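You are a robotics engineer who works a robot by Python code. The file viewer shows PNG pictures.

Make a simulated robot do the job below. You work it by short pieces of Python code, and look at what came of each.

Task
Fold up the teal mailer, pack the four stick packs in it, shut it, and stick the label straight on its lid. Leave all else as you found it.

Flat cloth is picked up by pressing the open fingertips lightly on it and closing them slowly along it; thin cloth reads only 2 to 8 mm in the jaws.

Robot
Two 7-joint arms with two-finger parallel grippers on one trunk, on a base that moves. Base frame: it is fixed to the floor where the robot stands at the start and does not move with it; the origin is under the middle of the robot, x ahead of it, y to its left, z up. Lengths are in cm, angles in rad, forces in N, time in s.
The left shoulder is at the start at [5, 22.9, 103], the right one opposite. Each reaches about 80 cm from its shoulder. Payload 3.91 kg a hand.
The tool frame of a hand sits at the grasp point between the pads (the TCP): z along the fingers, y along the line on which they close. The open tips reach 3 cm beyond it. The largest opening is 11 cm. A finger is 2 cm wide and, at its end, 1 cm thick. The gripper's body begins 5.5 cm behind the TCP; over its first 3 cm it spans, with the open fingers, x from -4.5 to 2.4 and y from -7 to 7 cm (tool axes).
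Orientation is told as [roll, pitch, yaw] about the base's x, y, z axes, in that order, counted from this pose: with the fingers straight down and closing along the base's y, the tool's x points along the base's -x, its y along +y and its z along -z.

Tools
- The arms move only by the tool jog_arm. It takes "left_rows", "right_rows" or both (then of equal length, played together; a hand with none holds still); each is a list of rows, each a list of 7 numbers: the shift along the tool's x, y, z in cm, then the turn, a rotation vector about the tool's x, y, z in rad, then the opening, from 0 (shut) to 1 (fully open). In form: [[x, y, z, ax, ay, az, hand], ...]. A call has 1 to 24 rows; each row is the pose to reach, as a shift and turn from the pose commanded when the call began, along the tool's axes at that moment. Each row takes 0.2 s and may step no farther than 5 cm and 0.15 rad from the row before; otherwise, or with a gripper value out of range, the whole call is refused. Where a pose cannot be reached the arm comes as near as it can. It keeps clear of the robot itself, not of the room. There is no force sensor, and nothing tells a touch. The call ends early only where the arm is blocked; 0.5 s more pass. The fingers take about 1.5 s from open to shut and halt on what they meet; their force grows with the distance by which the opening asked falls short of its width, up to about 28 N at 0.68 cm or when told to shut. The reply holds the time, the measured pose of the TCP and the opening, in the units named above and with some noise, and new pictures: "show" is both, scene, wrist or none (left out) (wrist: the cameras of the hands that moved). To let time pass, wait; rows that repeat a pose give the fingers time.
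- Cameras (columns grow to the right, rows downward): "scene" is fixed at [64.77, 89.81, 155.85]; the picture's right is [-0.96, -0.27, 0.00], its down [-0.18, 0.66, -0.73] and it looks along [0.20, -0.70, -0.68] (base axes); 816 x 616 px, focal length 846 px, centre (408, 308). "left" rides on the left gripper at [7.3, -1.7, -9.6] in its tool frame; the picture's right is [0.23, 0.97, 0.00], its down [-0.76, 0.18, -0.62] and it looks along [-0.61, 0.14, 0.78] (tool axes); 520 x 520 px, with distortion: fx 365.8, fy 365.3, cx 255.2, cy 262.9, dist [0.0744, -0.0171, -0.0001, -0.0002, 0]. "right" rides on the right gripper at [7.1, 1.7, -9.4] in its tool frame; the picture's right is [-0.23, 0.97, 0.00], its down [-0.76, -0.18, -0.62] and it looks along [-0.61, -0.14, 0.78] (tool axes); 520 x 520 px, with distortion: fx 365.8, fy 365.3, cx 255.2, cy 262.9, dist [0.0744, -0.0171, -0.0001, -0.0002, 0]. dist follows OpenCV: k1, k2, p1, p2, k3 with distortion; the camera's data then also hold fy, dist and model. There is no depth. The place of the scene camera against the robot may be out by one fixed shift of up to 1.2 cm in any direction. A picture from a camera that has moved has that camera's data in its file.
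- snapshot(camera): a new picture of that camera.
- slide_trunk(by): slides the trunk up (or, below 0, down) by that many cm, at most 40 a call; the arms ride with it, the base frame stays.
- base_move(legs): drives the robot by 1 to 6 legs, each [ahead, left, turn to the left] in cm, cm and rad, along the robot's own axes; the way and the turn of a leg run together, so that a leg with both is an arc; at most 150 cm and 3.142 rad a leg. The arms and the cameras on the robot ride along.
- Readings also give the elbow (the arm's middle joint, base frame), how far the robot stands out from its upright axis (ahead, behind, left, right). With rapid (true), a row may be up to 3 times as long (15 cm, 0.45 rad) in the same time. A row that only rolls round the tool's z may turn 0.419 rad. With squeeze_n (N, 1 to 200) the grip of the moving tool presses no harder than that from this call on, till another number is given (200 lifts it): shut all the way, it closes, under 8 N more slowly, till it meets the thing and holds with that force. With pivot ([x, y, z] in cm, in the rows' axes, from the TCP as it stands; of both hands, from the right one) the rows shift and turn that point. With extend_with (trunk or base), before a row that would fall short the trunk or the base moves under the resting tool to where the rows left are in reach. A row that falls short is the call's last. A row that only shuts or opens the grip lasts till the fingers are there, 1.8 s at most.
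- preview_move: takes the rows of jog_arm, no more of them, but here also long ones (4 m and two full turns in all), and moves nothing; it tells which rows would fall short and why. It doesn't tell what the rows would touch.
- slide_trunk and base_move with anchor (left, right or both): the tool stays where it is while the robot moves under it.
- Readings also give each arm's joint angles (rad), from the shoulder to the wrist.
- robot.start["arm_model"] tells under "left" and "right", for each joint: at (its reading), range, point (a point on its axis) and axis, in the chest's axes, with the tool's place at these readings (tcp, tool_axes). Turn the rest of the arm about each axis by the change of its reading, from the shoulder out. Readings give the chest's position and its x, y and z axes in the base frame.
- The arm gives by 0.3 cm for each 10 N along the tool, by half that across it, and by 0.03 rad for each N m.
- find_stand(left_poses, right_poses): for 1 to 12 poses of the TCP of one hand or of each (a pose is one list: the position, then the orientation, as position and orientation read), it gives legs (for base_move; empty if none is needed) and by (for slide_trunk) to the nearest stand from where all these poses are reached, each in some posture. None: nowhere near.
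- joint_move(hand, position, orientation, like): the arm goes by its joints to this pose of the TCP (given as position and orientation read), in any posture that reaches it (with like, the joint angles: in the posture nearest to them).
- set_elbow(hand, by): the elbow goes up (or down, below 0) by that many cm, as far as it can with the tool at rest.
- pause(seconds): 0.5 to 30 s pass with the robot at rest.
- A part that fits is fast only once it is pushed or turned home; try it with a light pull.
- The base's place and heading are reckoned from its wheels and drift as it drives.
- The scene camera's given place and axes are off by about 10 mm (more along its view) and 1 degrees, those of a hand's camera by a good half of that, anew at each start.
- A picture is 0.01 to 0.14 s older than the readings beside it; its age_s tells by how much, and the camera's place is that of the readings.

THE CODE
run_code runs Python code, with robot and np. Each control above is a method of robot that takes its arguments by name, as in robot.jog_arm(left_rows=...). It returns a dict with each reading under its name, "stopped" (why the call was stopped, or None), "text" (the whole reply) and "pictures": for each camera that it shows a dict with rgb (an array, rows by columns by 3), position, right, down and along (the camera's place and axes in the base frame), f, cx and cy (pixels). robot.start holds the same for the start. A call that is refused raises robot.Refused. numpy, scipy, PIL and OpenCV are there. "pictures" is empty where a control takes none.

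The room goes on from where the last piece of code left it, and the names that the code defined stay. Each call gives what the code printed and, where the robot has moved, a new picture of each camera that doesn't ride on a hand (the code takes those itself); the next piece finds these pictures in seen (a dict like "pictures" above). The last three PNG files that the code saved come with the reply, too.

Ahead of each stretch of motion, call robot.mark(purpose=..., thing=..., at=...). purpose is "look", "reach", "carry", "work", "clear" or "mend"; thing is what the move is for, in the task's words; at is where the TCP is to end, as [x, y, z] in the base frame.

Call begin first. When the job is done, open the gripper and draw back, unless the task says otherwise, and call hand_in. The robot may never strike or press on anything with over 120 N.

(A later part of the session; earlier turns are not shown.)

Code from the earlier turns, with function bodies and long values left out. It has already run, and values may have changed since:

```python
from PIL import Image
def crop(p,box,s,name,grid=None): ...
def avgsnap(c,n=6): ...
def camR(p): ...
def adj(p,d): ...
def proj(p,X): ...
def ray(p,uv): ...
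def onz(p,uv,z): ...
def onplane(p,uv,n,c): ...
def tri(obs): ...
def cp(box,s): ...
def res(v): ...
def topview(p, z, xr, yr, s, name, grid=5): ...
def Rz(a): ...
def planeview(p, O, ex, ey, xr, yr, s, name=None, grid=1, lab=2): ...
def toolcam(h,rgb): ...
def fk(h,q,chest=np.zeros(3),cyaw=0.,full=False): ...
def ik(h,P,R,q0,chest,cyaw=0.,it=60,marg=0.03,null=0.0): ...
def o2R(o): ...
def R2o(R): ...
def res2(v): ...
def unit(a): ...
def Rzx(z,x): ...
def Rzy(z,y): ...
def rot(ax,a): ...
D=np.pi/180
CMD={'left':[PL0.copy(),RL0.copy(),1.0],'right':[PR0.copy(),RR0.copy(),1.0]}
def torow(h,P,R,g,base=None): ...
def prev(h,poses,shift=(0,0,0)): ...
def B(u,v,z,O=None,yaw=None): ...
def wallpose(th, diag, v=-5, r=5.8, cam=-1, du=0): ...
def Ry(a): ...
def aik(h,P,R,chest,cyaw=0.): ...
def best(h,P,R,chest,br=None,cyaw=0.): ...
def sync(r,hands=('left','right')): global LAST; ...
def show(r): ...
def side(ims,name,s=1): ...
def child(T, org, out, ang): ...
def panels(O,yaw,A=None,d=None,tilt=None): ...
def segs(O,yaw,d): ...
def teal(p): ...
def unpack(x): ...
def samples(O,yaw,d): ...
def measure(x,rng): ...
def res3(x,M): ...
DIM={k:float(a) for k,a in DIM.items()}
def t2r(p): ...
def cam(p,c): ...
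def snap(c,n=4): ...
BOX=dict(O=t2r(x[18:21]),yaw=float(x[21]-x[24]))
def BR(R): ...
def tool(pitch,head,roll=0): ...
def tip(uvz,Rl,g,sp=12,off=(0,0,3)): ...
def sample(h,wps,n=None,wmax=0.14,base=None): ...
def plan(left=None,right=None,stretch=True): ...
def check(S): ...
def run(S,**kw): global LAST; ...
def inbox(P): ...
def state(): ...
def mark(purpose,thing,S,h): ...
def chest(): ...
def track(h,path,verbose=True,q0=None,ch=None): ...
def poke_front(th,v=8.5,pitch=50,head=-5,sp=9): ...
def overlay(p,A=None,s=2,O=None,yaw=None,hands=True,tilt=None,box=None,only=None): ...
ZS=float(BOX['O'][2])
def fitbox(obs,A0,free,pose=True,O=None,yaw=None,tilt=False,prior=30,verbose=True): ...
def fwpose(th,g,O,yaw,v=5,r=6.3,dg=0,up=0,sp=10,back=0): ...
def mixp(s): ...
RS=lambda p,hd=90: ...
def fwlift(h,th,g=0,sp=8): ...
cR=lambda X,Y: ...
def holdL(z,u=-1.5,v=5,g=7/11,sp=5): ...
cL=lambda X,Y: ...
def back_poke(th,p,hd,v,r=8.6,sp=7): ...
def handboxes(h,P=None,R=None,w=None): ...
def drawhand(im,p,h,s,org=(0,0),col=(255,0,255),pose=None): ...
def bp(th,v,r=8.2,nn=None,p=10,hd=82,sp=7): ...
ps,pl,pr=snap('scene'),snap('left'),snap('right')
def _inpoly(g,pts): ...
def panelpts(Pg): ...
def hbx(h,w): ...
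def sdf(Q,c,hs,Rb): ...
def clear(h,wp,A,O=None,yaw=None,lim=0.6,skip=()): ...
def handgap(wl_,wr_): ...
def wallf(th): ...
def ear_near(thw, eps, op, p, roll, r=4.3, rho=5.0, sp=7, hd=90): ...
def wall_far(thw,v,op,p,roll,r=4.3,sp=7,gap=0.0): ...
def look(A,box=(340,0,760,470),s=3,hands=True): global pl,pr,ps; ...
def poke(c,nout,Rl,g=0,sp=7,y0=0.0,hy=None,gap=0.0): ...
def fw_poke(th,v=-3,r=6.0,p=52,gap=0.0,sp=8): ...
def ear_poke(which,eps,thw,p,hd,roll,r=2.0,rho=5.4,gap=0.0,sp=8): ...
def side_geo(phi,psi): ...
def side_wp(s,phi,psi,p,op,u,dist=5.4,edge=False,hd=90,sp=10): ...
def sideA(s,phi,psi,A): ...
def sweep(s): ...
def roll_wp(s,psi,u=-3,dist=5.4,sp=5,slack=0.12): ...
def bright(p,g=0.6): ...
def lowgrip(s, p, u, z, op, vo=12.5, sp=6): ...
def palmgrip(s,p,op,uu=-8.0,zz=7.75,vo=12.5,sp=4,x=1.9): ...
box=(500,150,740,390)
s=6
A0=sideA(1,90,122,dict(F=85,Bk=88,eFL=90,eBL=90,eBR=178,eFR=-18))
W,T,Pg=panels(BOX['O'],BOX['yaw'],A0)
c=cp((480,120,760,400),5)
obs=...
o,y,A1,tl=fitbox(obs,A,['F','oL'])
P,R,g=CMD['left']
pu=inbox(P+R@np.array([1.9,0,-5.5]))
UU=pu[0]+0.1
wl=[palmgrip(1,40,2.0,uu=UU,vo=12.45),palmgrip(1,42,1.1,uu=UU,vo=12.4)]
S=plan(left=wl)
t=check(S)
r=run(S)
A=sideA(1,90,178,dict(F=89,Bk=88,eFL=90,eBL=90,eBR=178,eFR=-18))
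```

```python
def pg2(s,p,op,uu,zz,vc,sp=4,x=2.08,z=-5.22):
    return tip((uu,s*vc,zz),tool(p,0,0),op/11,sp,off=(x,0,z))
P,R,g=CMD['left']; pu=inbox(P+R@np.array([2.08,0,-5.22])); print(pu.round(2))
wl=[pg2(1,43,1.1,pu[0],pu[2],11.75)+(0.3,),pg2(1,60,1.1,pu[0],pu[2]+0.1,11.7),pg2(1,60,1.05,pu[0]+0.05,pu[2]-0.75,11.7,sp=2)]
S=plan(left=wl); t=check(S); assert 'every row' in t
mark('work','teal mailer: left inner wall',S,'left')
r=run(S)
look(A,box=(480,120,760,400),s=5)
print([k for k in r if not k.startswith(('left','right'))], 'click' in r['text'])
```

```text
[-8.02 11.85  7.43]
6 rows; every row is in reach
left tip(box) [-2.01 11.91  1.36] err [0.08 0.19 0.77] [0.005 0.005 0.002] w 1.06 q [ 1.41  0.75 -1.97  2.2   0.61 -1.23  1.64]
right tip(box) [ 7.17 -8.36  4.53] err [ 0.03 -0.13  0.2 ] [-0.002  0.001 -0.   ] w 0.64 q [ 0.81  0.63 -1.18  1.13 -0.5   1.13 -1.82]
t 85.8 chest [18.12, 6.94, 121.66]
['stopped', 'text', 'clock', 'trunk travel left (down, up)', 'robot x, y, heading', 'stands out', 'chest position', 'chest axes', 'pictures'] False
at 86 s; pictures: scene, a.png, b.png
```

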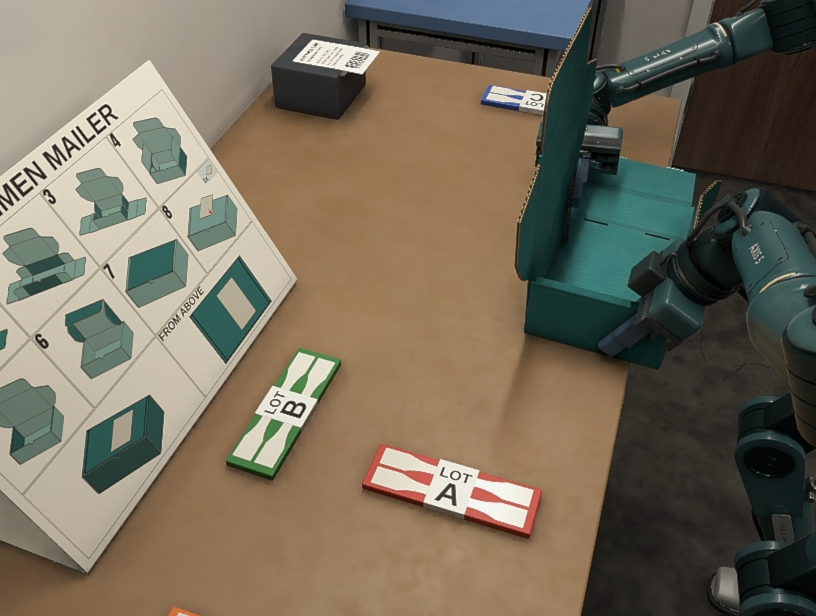

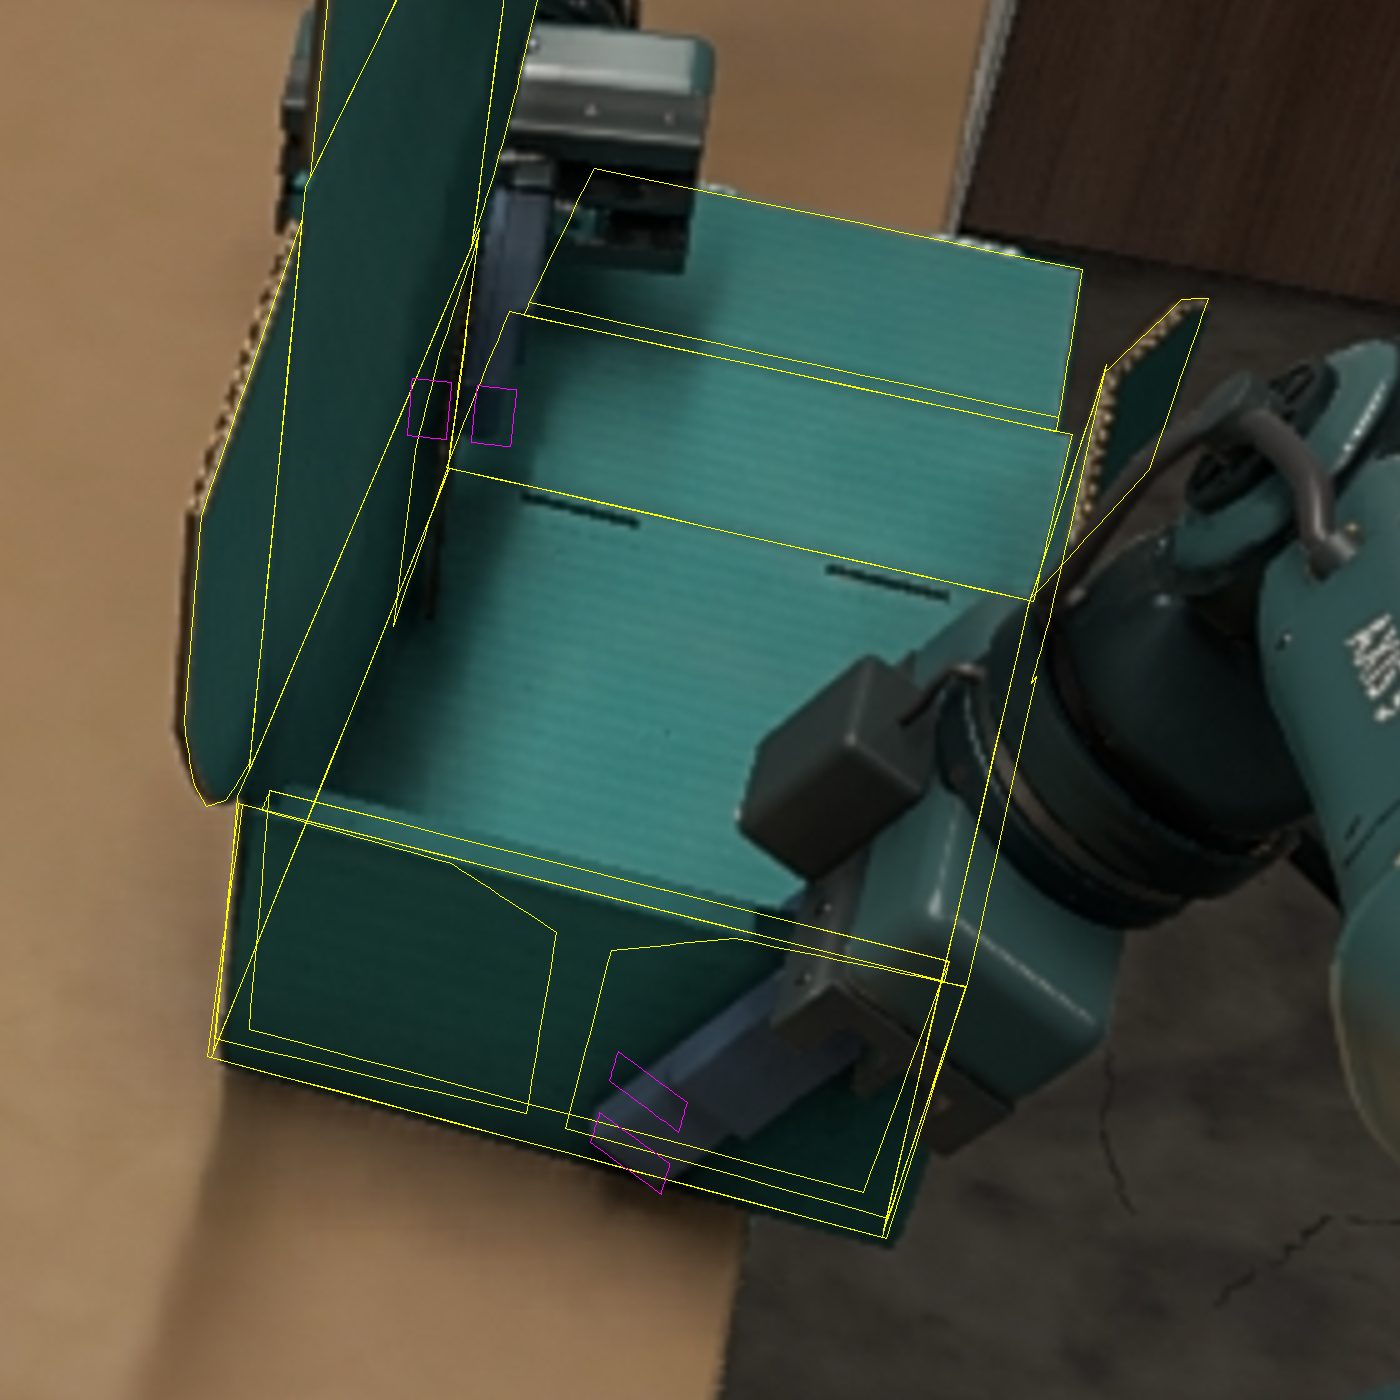

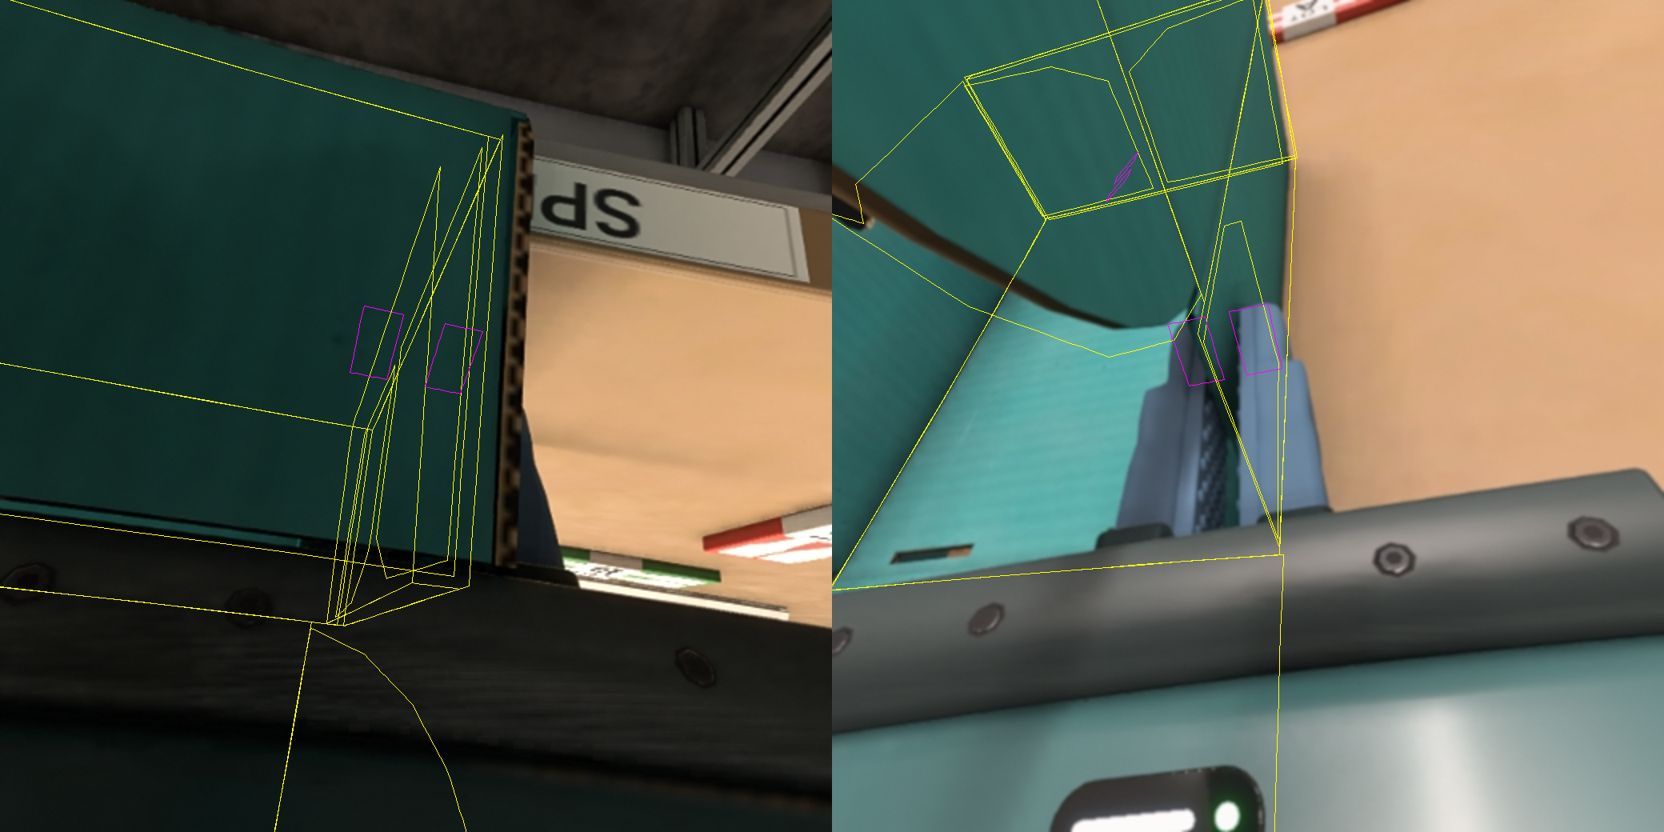

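```python
P,R,g=CMD['right']; print(inbox(P+R@np.array([0,0,3.])), (BR(np.eye(3)).T@R).round(2))
```

```text
[ 7.134 -8.227  4.338] [[ 0.04  0.99 -0.12]
 [ 0.14  0.11  0.98]
 [ 0.99 -0.05 -0.14]]
at 86 s; pictures: none, as the robot has not moved
```

```python
P,R,g=CMD['left']
S=plan(left=[(P,R,0,2,0.2),(P+np.array([0,0,0.4]),R,0,2,0.2)])
mark('work','teal mailer: left inner wall',S,'left'); r=run(S)
P,R,g=CMD['right']; Rl=BR(np.eye(3)).T@R
wr=[tip((6.6,-9.2,4.5),Rl,1.8/11,6),tip((6.2,-14.3,5.0),Rl,1.8/11,9),tip((0,-16,8.0),tool(22,90,165),0.05,14)]
A=sideA(1,90,180,dict(F=89,Bk=88,eFL=90,eBL=90,eBR=97,eFR=-18))
S=plan(right=wr); t=check(S); assert 'every row' in t; track('right',S['right'])
for w in S['right'][2:]: print(clear('right',w,A))
mark('clear','teal mailer: back wall',S,'right'); r=run(S)
look(A,box=(480,60,760,400),s=4)
```

```text
left tip(box) [-2.   11.94  1.34] err [0.09 0.22 0.35] [0.003 0.005 0.003] w 0.89 q [ 1.41  0.76 -1.97  2.2   0.61 -1.23  1.64]
right tip(box) [ 7.19 -8.39  4.55] err [ 0.05 -0.17  0.21] [0.001 0.002 0.   ] w 0.64 q [ 0.81  0.64 -1.18  1.13 -0.5   1.13 -1.82]
t 86.8 chest [18.17, 7.0, 121.68]
7 rows; every row is in reach
right min margin 0.73 at row 7/7 [ 0.79  1.13 -1.22  1.78 -0.65  0.79 -1.87] max step 0.21 end [ 0.79  1.13 -1.22  1.78 -0.65  0.79 -1.87] psi 1.6
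tip+/Bk -0.0, tip-/eBR 0.5, tip+/eBR -0.0




left tip(box) [-2.03 11.8   1.34] err [0.05 0.1  0.35] [ 0.001  0.007 -0.004] w 0.89 q [ 1.41  0.75 -1.97  2.2   0.61 -1.23  1.64]
right tip(box) [  0.17 -15.88   8.01] err [0.17 0.11 0.02] [-0.002 -0.006 -0.002] w 0.57 q [ 0.73  1.12 -1.14  1.78 -0.7   0.81 -1.83]
t 89.0 chest [18.18, 6.98, 121.7]
at 89 s; pictures: scene, a.png, b.png
```

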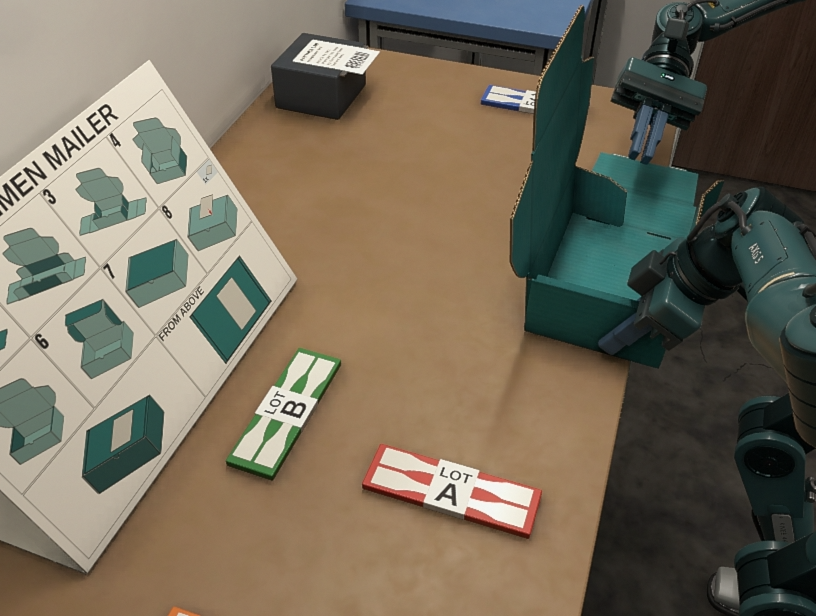

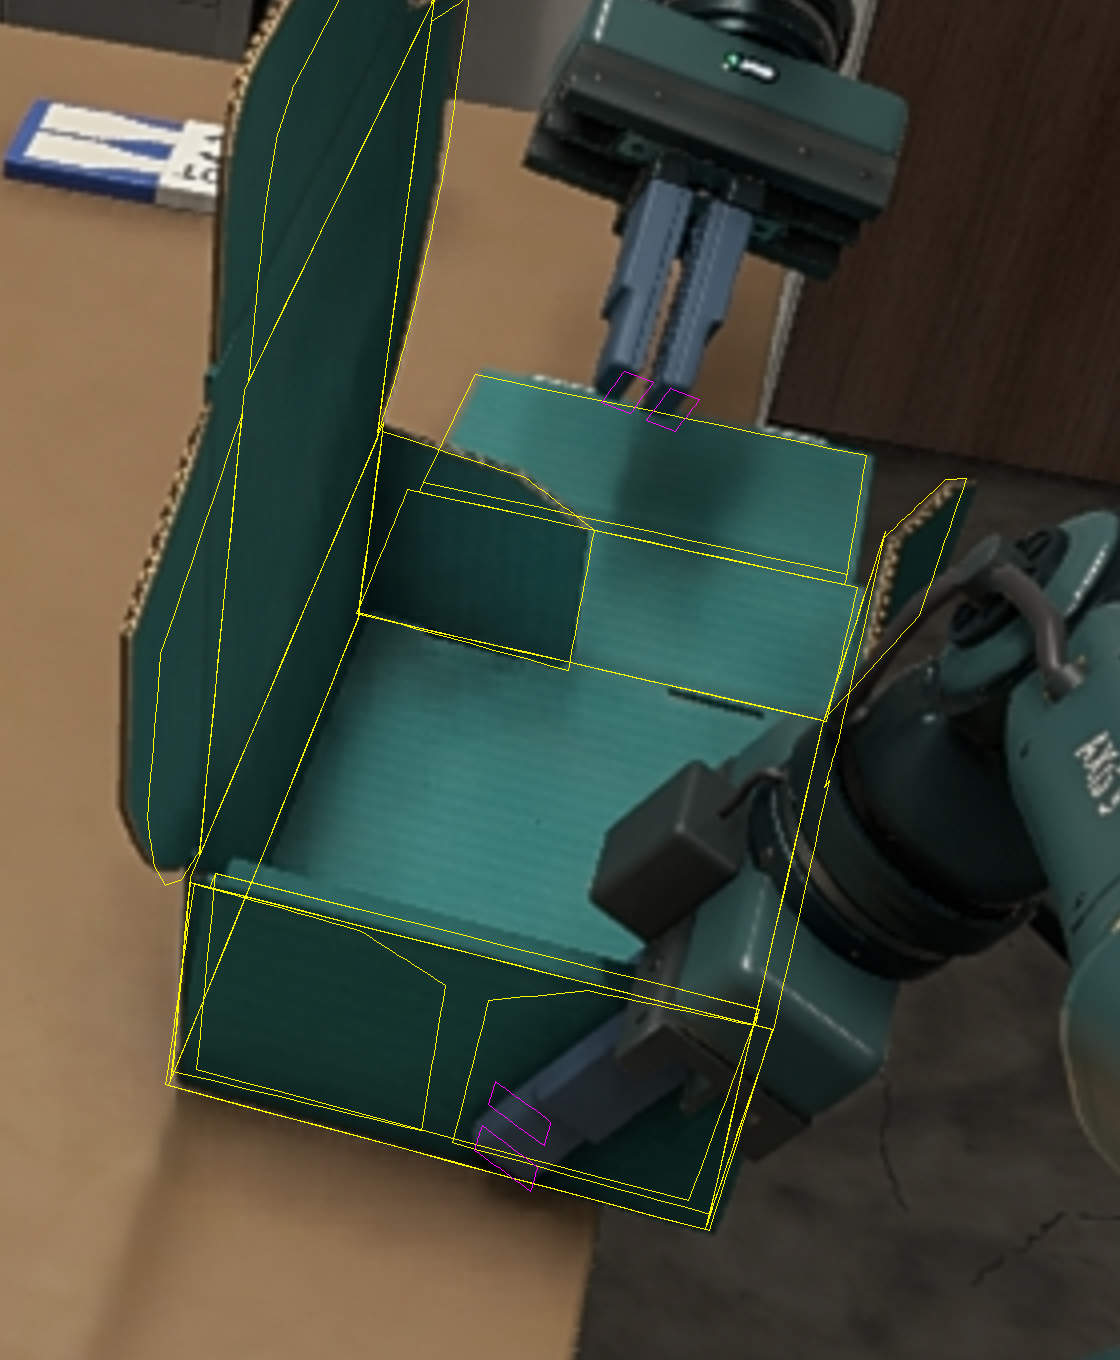

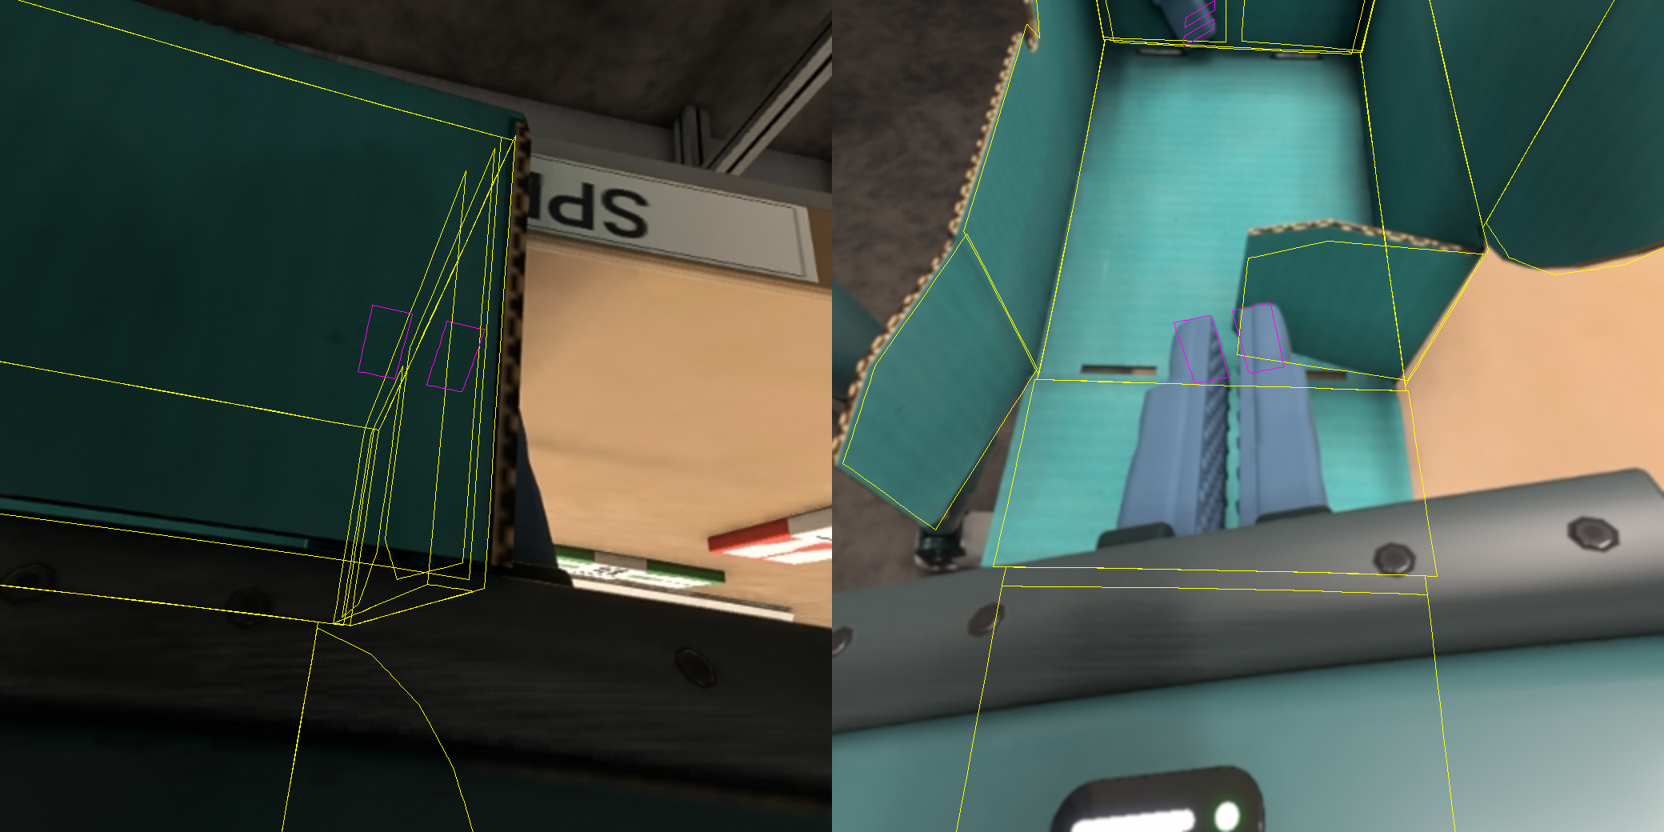

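```python
def zoom(p,box,s,gam=0.6,name='a.png'):
    im=Image.fromarray(p['rgb']).crop(box); im=im.resize((im.width*s,im.height*s),Image.BICUBIC)
    arr=np.array(im).astype(float); arr=255*(arr/255)**gam
    im=Image.fromarray(arr.astype(np.uint8))
    if name: im.save(name)
    return im
avg=lambda c,n=6:(lambda L:dict(L[0],rgb=np.mean([x['rgb'] for x in L],0).round().astype(np.uint8)))([snap(c) for _ in range(n)])
pr=avg('right'); ps=avg('scene')
zoom(pr,(155,0,355,70),7,0.5,'a.png'); zoom(ps,(500,240,680,380),8,0.6,'b.png')
```

```text
at 89 s; pictures: a.png, b.png
```

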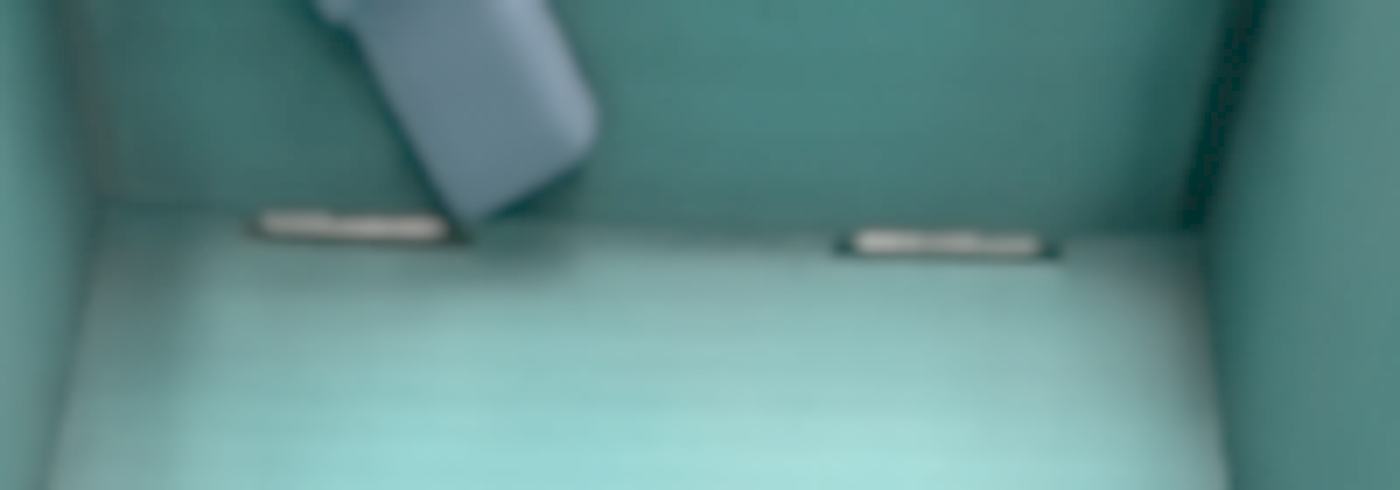

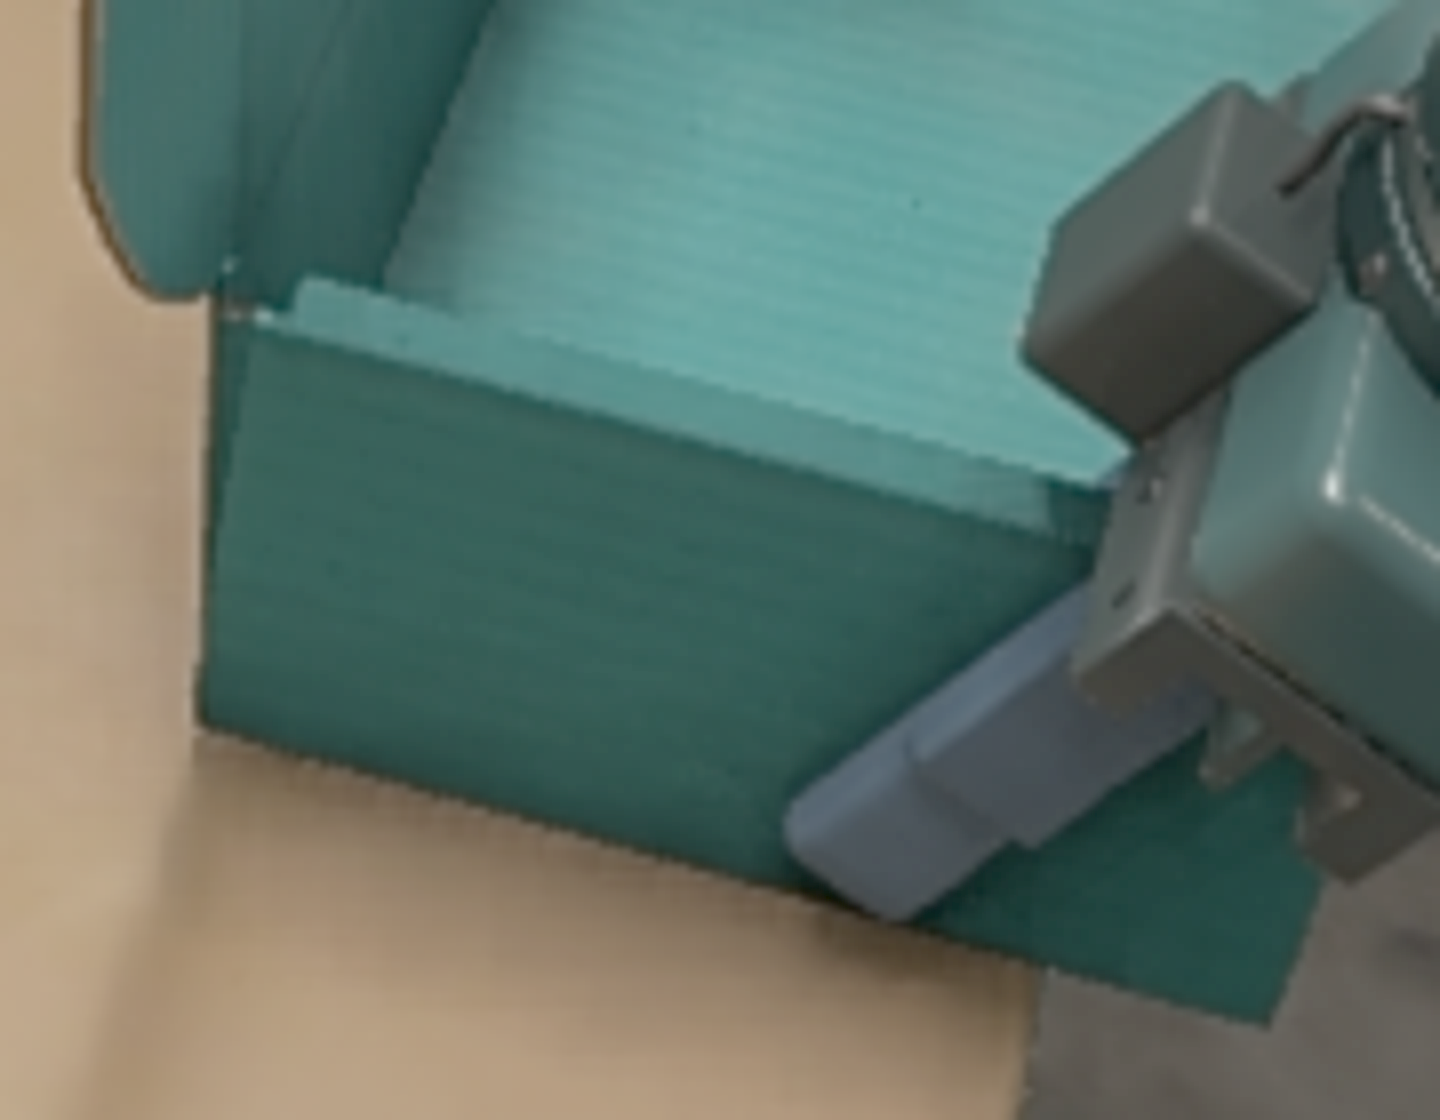

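```python
c4=cp((480,60),4); c8=cp((500,240),8); c7=cp((155,0),7)
obs=[(pr,'fl',(-5.7,-11.45),cR(1082,369)),(pr,'fl',(-2.5,-11.45),cR(1157,371)),(pr,'fl',(5.7,-11.45),cR(1346,376)),
(pr,'fl',(-5.7,11.3),c7(245,232)),(pr,'fl',(-2.5,11.3),c7(472,240)),(pr,'fl',(2.5,11.3),c7(832,248)),(pr,'fl',(5.7,11.3),c7(1062,254)),
(pr,'eBR',2,cR(1249,231)),(pr,'eBR',3,cR(1330,222)),(pr,'eBR',4,cR(1486,248)),(pr,'eFR',1,cR(940,532)),(pr,'eFR',4,cR(966,236)),
(ps,'eBR',2,c4(590,532)),(ps,'eBR',1,c4(572,668)),(ps,'eBR',4,c4(385,430)),(ps,'fl',(-2.5,-11.45),c4(668,691)),(ps,'fl',(-5.7,-11.45),c4(765,715)),
(ps,'iR',1,c4(873,455)),(ps,'iR',2,c4(478,375)),(ps,'eFR',2,c4(975,483)),
(ps,'fl',(7.8,12.2,-0.2),c8(203,720)),(ps,'fl',(-7.8,12.2,-0.2),c8(1272,1025)),(ps,'oL',(7.7,-7.8,-0.14),c8(255,325))]
W,T,Pg=panels(BOX['O'],BOX['yaw'],A); print([inbox(x).round(1) for x in W['iR']])
o,y,A1,tl=fitbox(obs,A,['F','oL','Bk','eBR','eFR'],tilt=True)
o,y,A1,tl=fitbox(obs,A,['F','oL','Bk','eBR','eFR'])
```

```text
[array([ -7.4, -20.5,   0. ]), array([ -7.1, -28. ,   0. ]), array([  7.1, -28. ,   0. ]), array([  7.4, -20.5,   0. ])]
O [60.86  8.92 86.25] yaw -0.083 {'F': 91.7, 'oL': 92.1, 'Bk': 84.9, 'eBR': 102.7, 'eFR': -14.7} tilt [-0.2 -1.2] res [0.2 0.9 3.6 1.6 0.5 0.4 0.9 1.4 0.6 0.6 1.6 0.4 0.4 1.3 1.  1.4 1.5 0.9 2.2 4.6 3.6 3.4 0.9]
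O [60.83  8.95 86.24] yaw -0.082 {'F': 90.9, 'oL': 93.2, 'Bk': 85.5, 'eBR': 103.9, 'eFR': -14.3} tilt [-0. -0.] res [0.5 0.8 2.9 3.2 1.8 0.1 0.5 2.8 1.4 4.1 1.3 1.4 1.4 3.  1.  1.5 1.4 0.8 1.3 5.4 4.4 2.4 0. ]
at 89 s; pictures: none, as the robot has not moved
```

```python
BOX['O']=np.array([60.85,8.93,ZS]); BOX['yaw']=-0.082
def ear_in(which,eps,thw,Rl,r=5.0,rho=5.0,gap=0.0,sp=8):
    s=1 if which[1]=='L' else -1; f=-1 if which[0]=='F' else 1; t=thw*D; e=eps*D
    w=np.array([f*np.cos(t),0,np.sin(t)]); n=np.array([-f*np.sin(t),0,np.cos(t)]); vv=np.array([0,s,0.])
    d_=vv*np.cos(e)+n*np.sin(e); out=vv*np.sin(e)-n*np.cos(e)
    return poke(np.array([f*DIM['a'],s*DIM['eh'],0])+w*r+d_*rho-0.14*out,-out,Rl,0,sp,gap=gap)
Rv=tool(87,90,100)
A=sideA(1,91,180,dict(F=90,Bk=85,eFL=90,eBL=90,eBR=103,eFR=-14))
wr=[tip((-2.2,-12,6.5),tool(58,90,130),0,12),tip((-0.6,-7.8,5.0),tool(82,90,105),0,12),ear_in('BR',103,85,Rv,r=4.4,gap=0.7,sp=10)]+[ear_in('BR',e,85,Rv,r=4.4,sp=7) for e in (90,78,66)]+[ear_in('BR',e,85,Rv,r=4.4,sp=9) for e in (82,102)]
S=plan(right=wr); t=check(S); assert 'every row' in t; track('right',S['right'])
for w in S['right']: print(inbox(w[0]+w[1]@[0,0,3]).round(1),clear('right',w,A),handgap(CMD['left'],w))
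```

```text
17 rows; every row is in reach
right min margin 0.47 at row 6/17 [ 1.15  0.97 -1.43  2.04 -1.59  0.97 -1.37] max step 0.19 end [ 1.34  0.51 -1.55  1.7  -1.76  1.46 -1.69] psi 1.5
[ -0.2 -15.3   7.7]  (21.2, 'Lrail/Rtip+')
[ -0.6 -14.6   7.4]  (20.3, 'Lrail/Rtip+')
[ -1.1 -14.    7.2]  (19.5, 'Lrail/Rtip+')
[ -1.4 -13.3   6.9]  (18.7, 'Lrail/Rtip+')
[ -1.8 -12.7   6.7]  (18.0, 'Lrail/Rtip+')
[ -2.1 -12.1   6.5]  (17.3, 'Lrail/Rtip+')
[ -2.  -11.2   6.2]  (16.4, 'Lrail/Rtip+')
[ -1.6 -10.3   5.8]  (14.9, 'Lrail/Rcam')
[-1.2 -9.3  5.5]  (13.1, 'Lrail/Rcam')
[-0.8 -8.3  5.2]  (11.2, 'Lrail/Rrail')
[ 0.3 -8.   5. ]  (10.5, 'Lrail/Rcam')
[ 2.2 -8.5  4.9] fin-/eBR 0.3 (10.8, 'Lrail/Rcam')
[ 3.5 -9.2  4.9] hous/Ld 0.6, tip-/eBR 0.3, fin-/eBR -0.1 (11.4, 'Lrail/Rcam')
[  3.1 -10.5   4.9] tip-/eBR -0.4, fin-/eBR 0.0, tip+/eBR -0.1, fin+/eBR 0.0 (12.6, 'Lrail/Rcam')
[  2.9 -11.9   4.9] tip+/eBR -0.0, fin+/eBR 0.1 (13.9, 'Lrail/Rcam')
[  2.9 -11.3   4.9] tip-/eBR 0.4, fin-/eBR 0.6, tip+/eBR -0.5, fin+/eBR 0.1 (13.3, 'Lrail/Rcam')
[ 3.5 -9.6  4.9] tip-/eBR -0.1, fin-/eBR -0.1 (11.7, 'Lrail/Rcam')
at 89 s; pictures: scene
```

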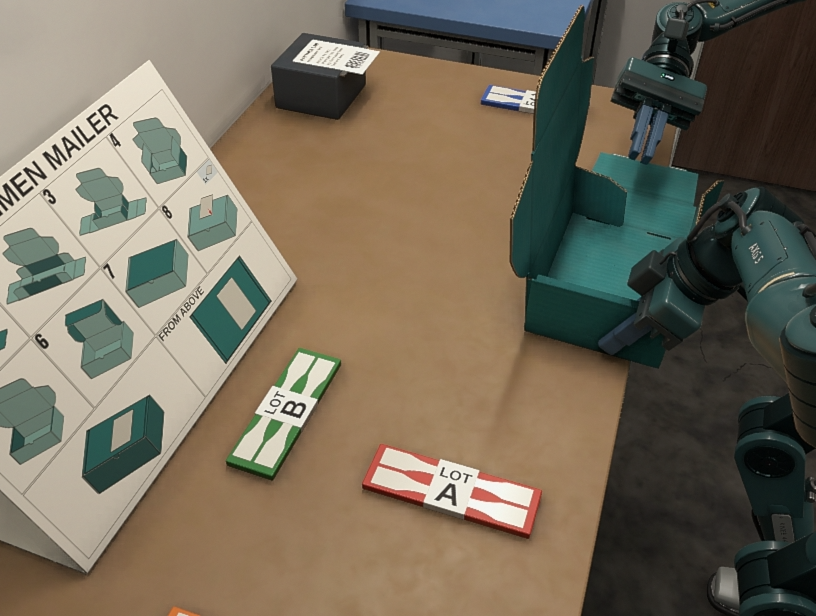

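```python
def seq(h,*segs):
    out=[]; base=CMD[h]
    for sg in segs:
        out+=sample(h,sg,base=base); base=out[-1]
    return {h:out}
S=seq('right',wr[:6],[ear_in('BR',84,85,Rv,r=4.4,sp=9),ear_in('BR',104,85,Rv,r=4.4,rho=5.6,gap=0.3,sp=9)])
t=check(S); assert 'every row' in t
mark('work','teal mailer: right back ear',S,'right'); r=run(S)
look(dict(A,eBR=90),box=(480,60,760,400),s=4)
```

```text
18 rows; every row is in reach
left tip(box) [-1.75 11.82  1.34] err [0.05 0.11 0.35] [ 0.001  0.007 -0.004] w 0.88 q [ 1.42  0.75 -1.97  2.2   0.62 -1.23  1.64]
right tip(box) [ 3.22 -8.83  5.02] err [0.2  0.09 0.12] [ 0.001  0.004 -0.001] w 0.0 q [ 1.38  0.49 -1.59  1.69 -1.73  1.44 -1.67]
t 93.0 chest [18.12, 7.01, 121.47]
at 93 s; pictures: scene, a.png, b.png
```

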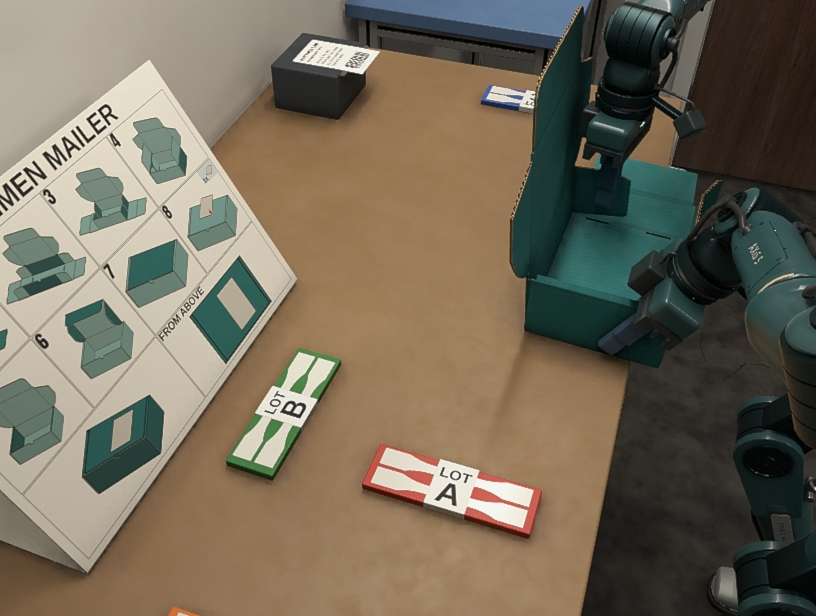

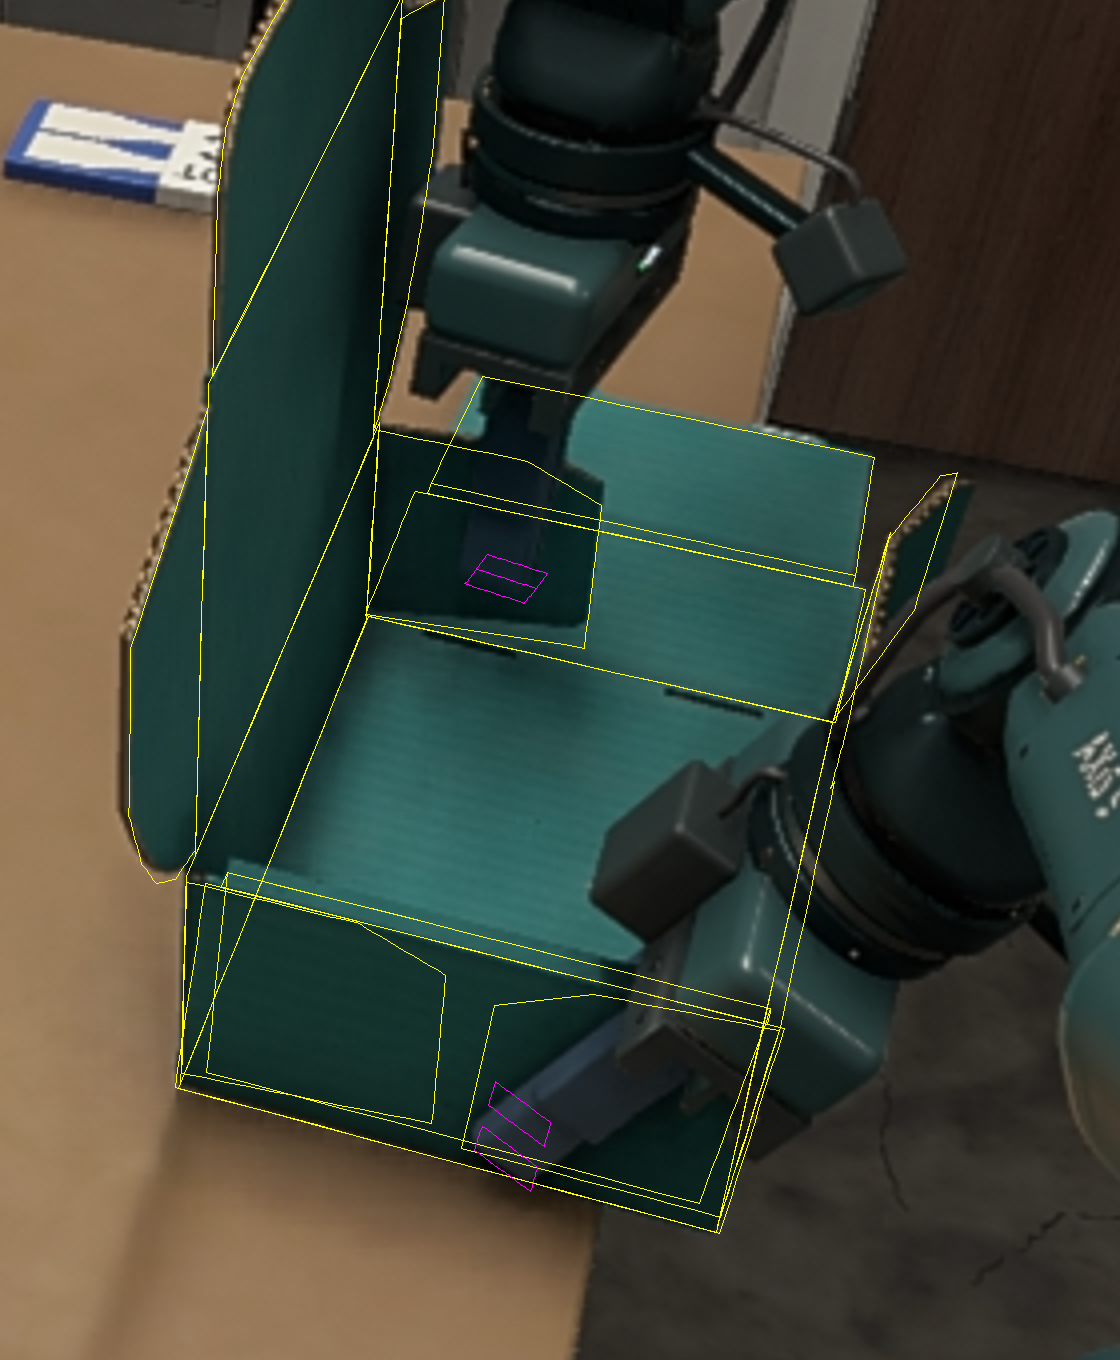

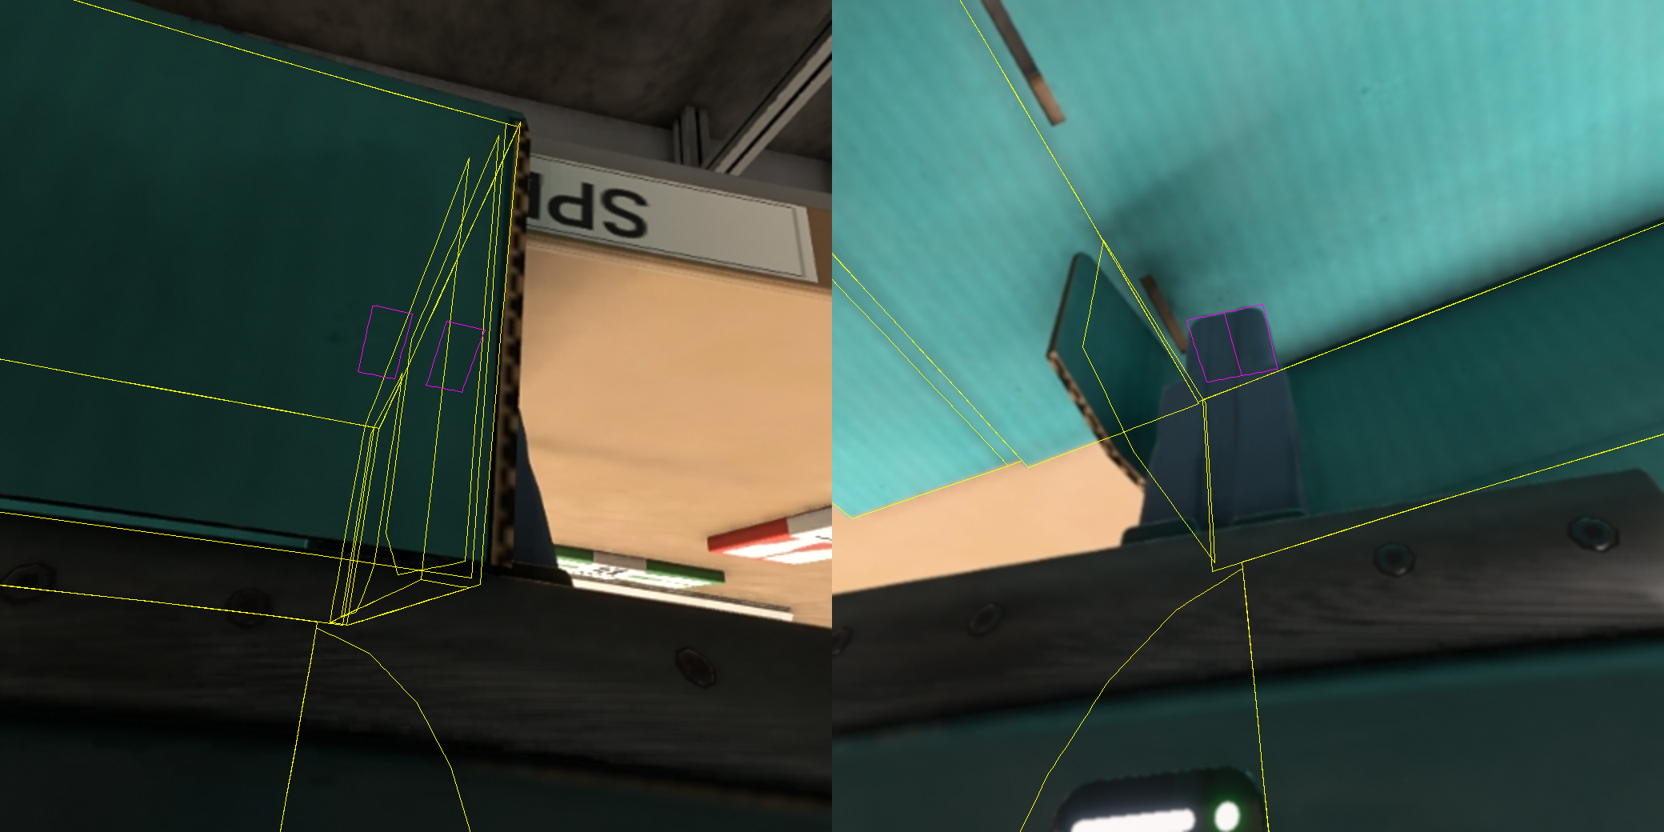

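```python
obs=[(pr,'eBR',2,cR(1050,355)),(pr,'eBR',1,cR(1078,250)),(pr,'fl',(-2.5,-11.45),cR(1058,123)),(pr,'fl',(2.5,-11.45),cR(1147,277)),(pr,'oR',[3,2],cR(950,487)) ,(ps,'eBR',2,c4(602,478)),(ps,'fl',(-2.5,-11.45),c4(668,691)),(ps,'fl',(-5.7,-11.45),c4(765,715)),(ps,'fl',(5.7,-11.45),c4(425,633)),(ps,'iR',1,c4(873,455))]
obs.pop(4)
o,y,A1,tl=fitbox(obs,A,['eBR'])
A['eBR']=A1['eBR']
Rp=lambda p,ro=95:(p,90,ro)
seqs=[(-14,72,0.8),(5,72,0),(30,72,0),(55,72,0),(80,72,0),(105,74,0),(130,78,0),(150,82,0),(165,85,0)]
wf=[ear_poke('FR',e,90,*Rp(p),r=4.6,rho=5.2,gap=gp,sp=11) for e,p,gp in seqs]
for (e,p,gp),w in zip(seqs,wf): print(e,inbox(w[0]+w[1]@[0,0,3]).round(1),clear('right',w,dict(A,eFR=e)),handgap(CMD['left'],w))
```

```text
O [60.66  8.96 86.24] yaw -0.074 {'eBR': 83.1} tilt [-0. -0.] res [2.4 0.3 0.5 0.6 3.6 1.8 1.8 2.2 0.4]
-14 [-11.1 -16.3   4.7]  (19.8, 'Lrail/Rrail')
5 [ -8.7 -17.1   4.7] tip-/eFR 0.2, tip+/eFR -0.0, fin+/eFR 0.5 (20.4, 'Lrail/Rrail')
30 [ -6.5 -17.1   4.7] tip-/eFR 0.6, tip+/eFR -0.0 (20.3, 'Lrail/Rrail')
55 [ -4.3 -16.    4.7] tip+/eFR -0.0 (19.3, 'Lrail/Rrail')
80 [ -2.8 -13.9   4.7] tip+/eFR -0.0 (17.2, 'Lrail/Rrail')
105 [ -2.3 -11.8   4.7] tip+/eFR -0.0, fin+/eFR 0.6 (14.9, 'Lrail/Rrail')
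130 [-2.7 -9.7  4.7] tip+/eFR 0.1, fin+/eFR 0.5 (12.0, 'Lrail/Rrail')
150 [-3.7 -8.   4.7] tip-/eFR 0.5, tip+/eFR 0.0, fin+/eFR 0.5 (9.6, 'Lrail/Rrail')
165 [-5.  -7.1  4.7] tip-/eFR 0.2, fin-/eFR 0.3, tip+/eFR 0.0, fin+/eFR 0.3 (8.2, 'Lrail/Rrail')
at 93 s; pictures: none, as the robot has not moved
```

```python
BOX['O']=np.array([60.78,8.94,ZS]); BOX['yaw']=-0.079
wf=[ear_poke('FR',e,90,*Rp(p),r=4.6,rho=5.2,gap=gp,sp=11) for e,p,gp in seqs]
wf[0]=wf[0][:3]+(12,)
wa=[tip((-1.2,-9.8,6.4),tool(84,90,98),0,14),tip((-6.5,-15.5,8.5),tool(77,90,96),0,16),tip((-10.6,-16.8,8.2),tool(73,90,95),0,14)]
wb=[ear_poke('FR',e,90,*Rp(p),r=4.6,rho=5.2,sp=13) for e,p in ((140,80),(110,75),(76,70))]
S=seq('right',wa+wf,wb); t=check(S); assert 'every row' in t; track('right',S['right'])
for w in S['right'][:9]: print(inbox(w[0]+w[1]@[0,0,3]).round(1),clear('right',w,A))
mark('work','teal mailer: right front ear',S,'right'); r=run(S)
A['eFR']=88; look(A,box=(480,60,760,400),s=4)
```

```text
20 rows; every row is in reach
right min margin 0.12 at row 6/20 [ 1.21  1.06 -1.44  2.39 -1.77  1.28 -1.66] max step 0.14 end [ 1.2   0.91 -1.47  2.07 -1.74  1.18 -1.84] psi 1.5
[ 0.6 -9.5  5.8] 
[ -1.8 -10.4   6.6] 
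[ -3.8 -12.6   7.4] 
[ -5.8 -14.7   8.2] 
[ -8.1 -16.    8.4] 
[-10.6 -16.8   8.1] 
[-10.9 -16.5   5.9] tip-/eFR 0.5
[-10.1 -16.6   4.7] tip-/eFR -0.3, fin-/eFR 0.6, tip+/eFR -0.2, fin+/eFR 0.4
[ -8.1 -17.1   4.7] tip-/eFR -0.0, tip+/eFR -0.2, fin+/eFR 0.5
left tip(box) [-1.79 11.72  1.55] err [-0.1   0.01  0.56] [ 0.006  0.01  -0.004] w 0.88 q [ 1.42  0.76 -1.97  2.21  0.63 -1.24  1.63]
right tip(box) [ -2.92 -14.27   4.83] err [ 0.03 -0.01  0.15] [ 0.004 -0.005 -0.002] w 0.0 q [ 1.26  0.92 -1.55  2.08 -1.73  1.14 -1.83]
t 97.5 chest [18.29, 6.95, 121.34]
at 98 s; pictures: scene, a.png, b.png
```

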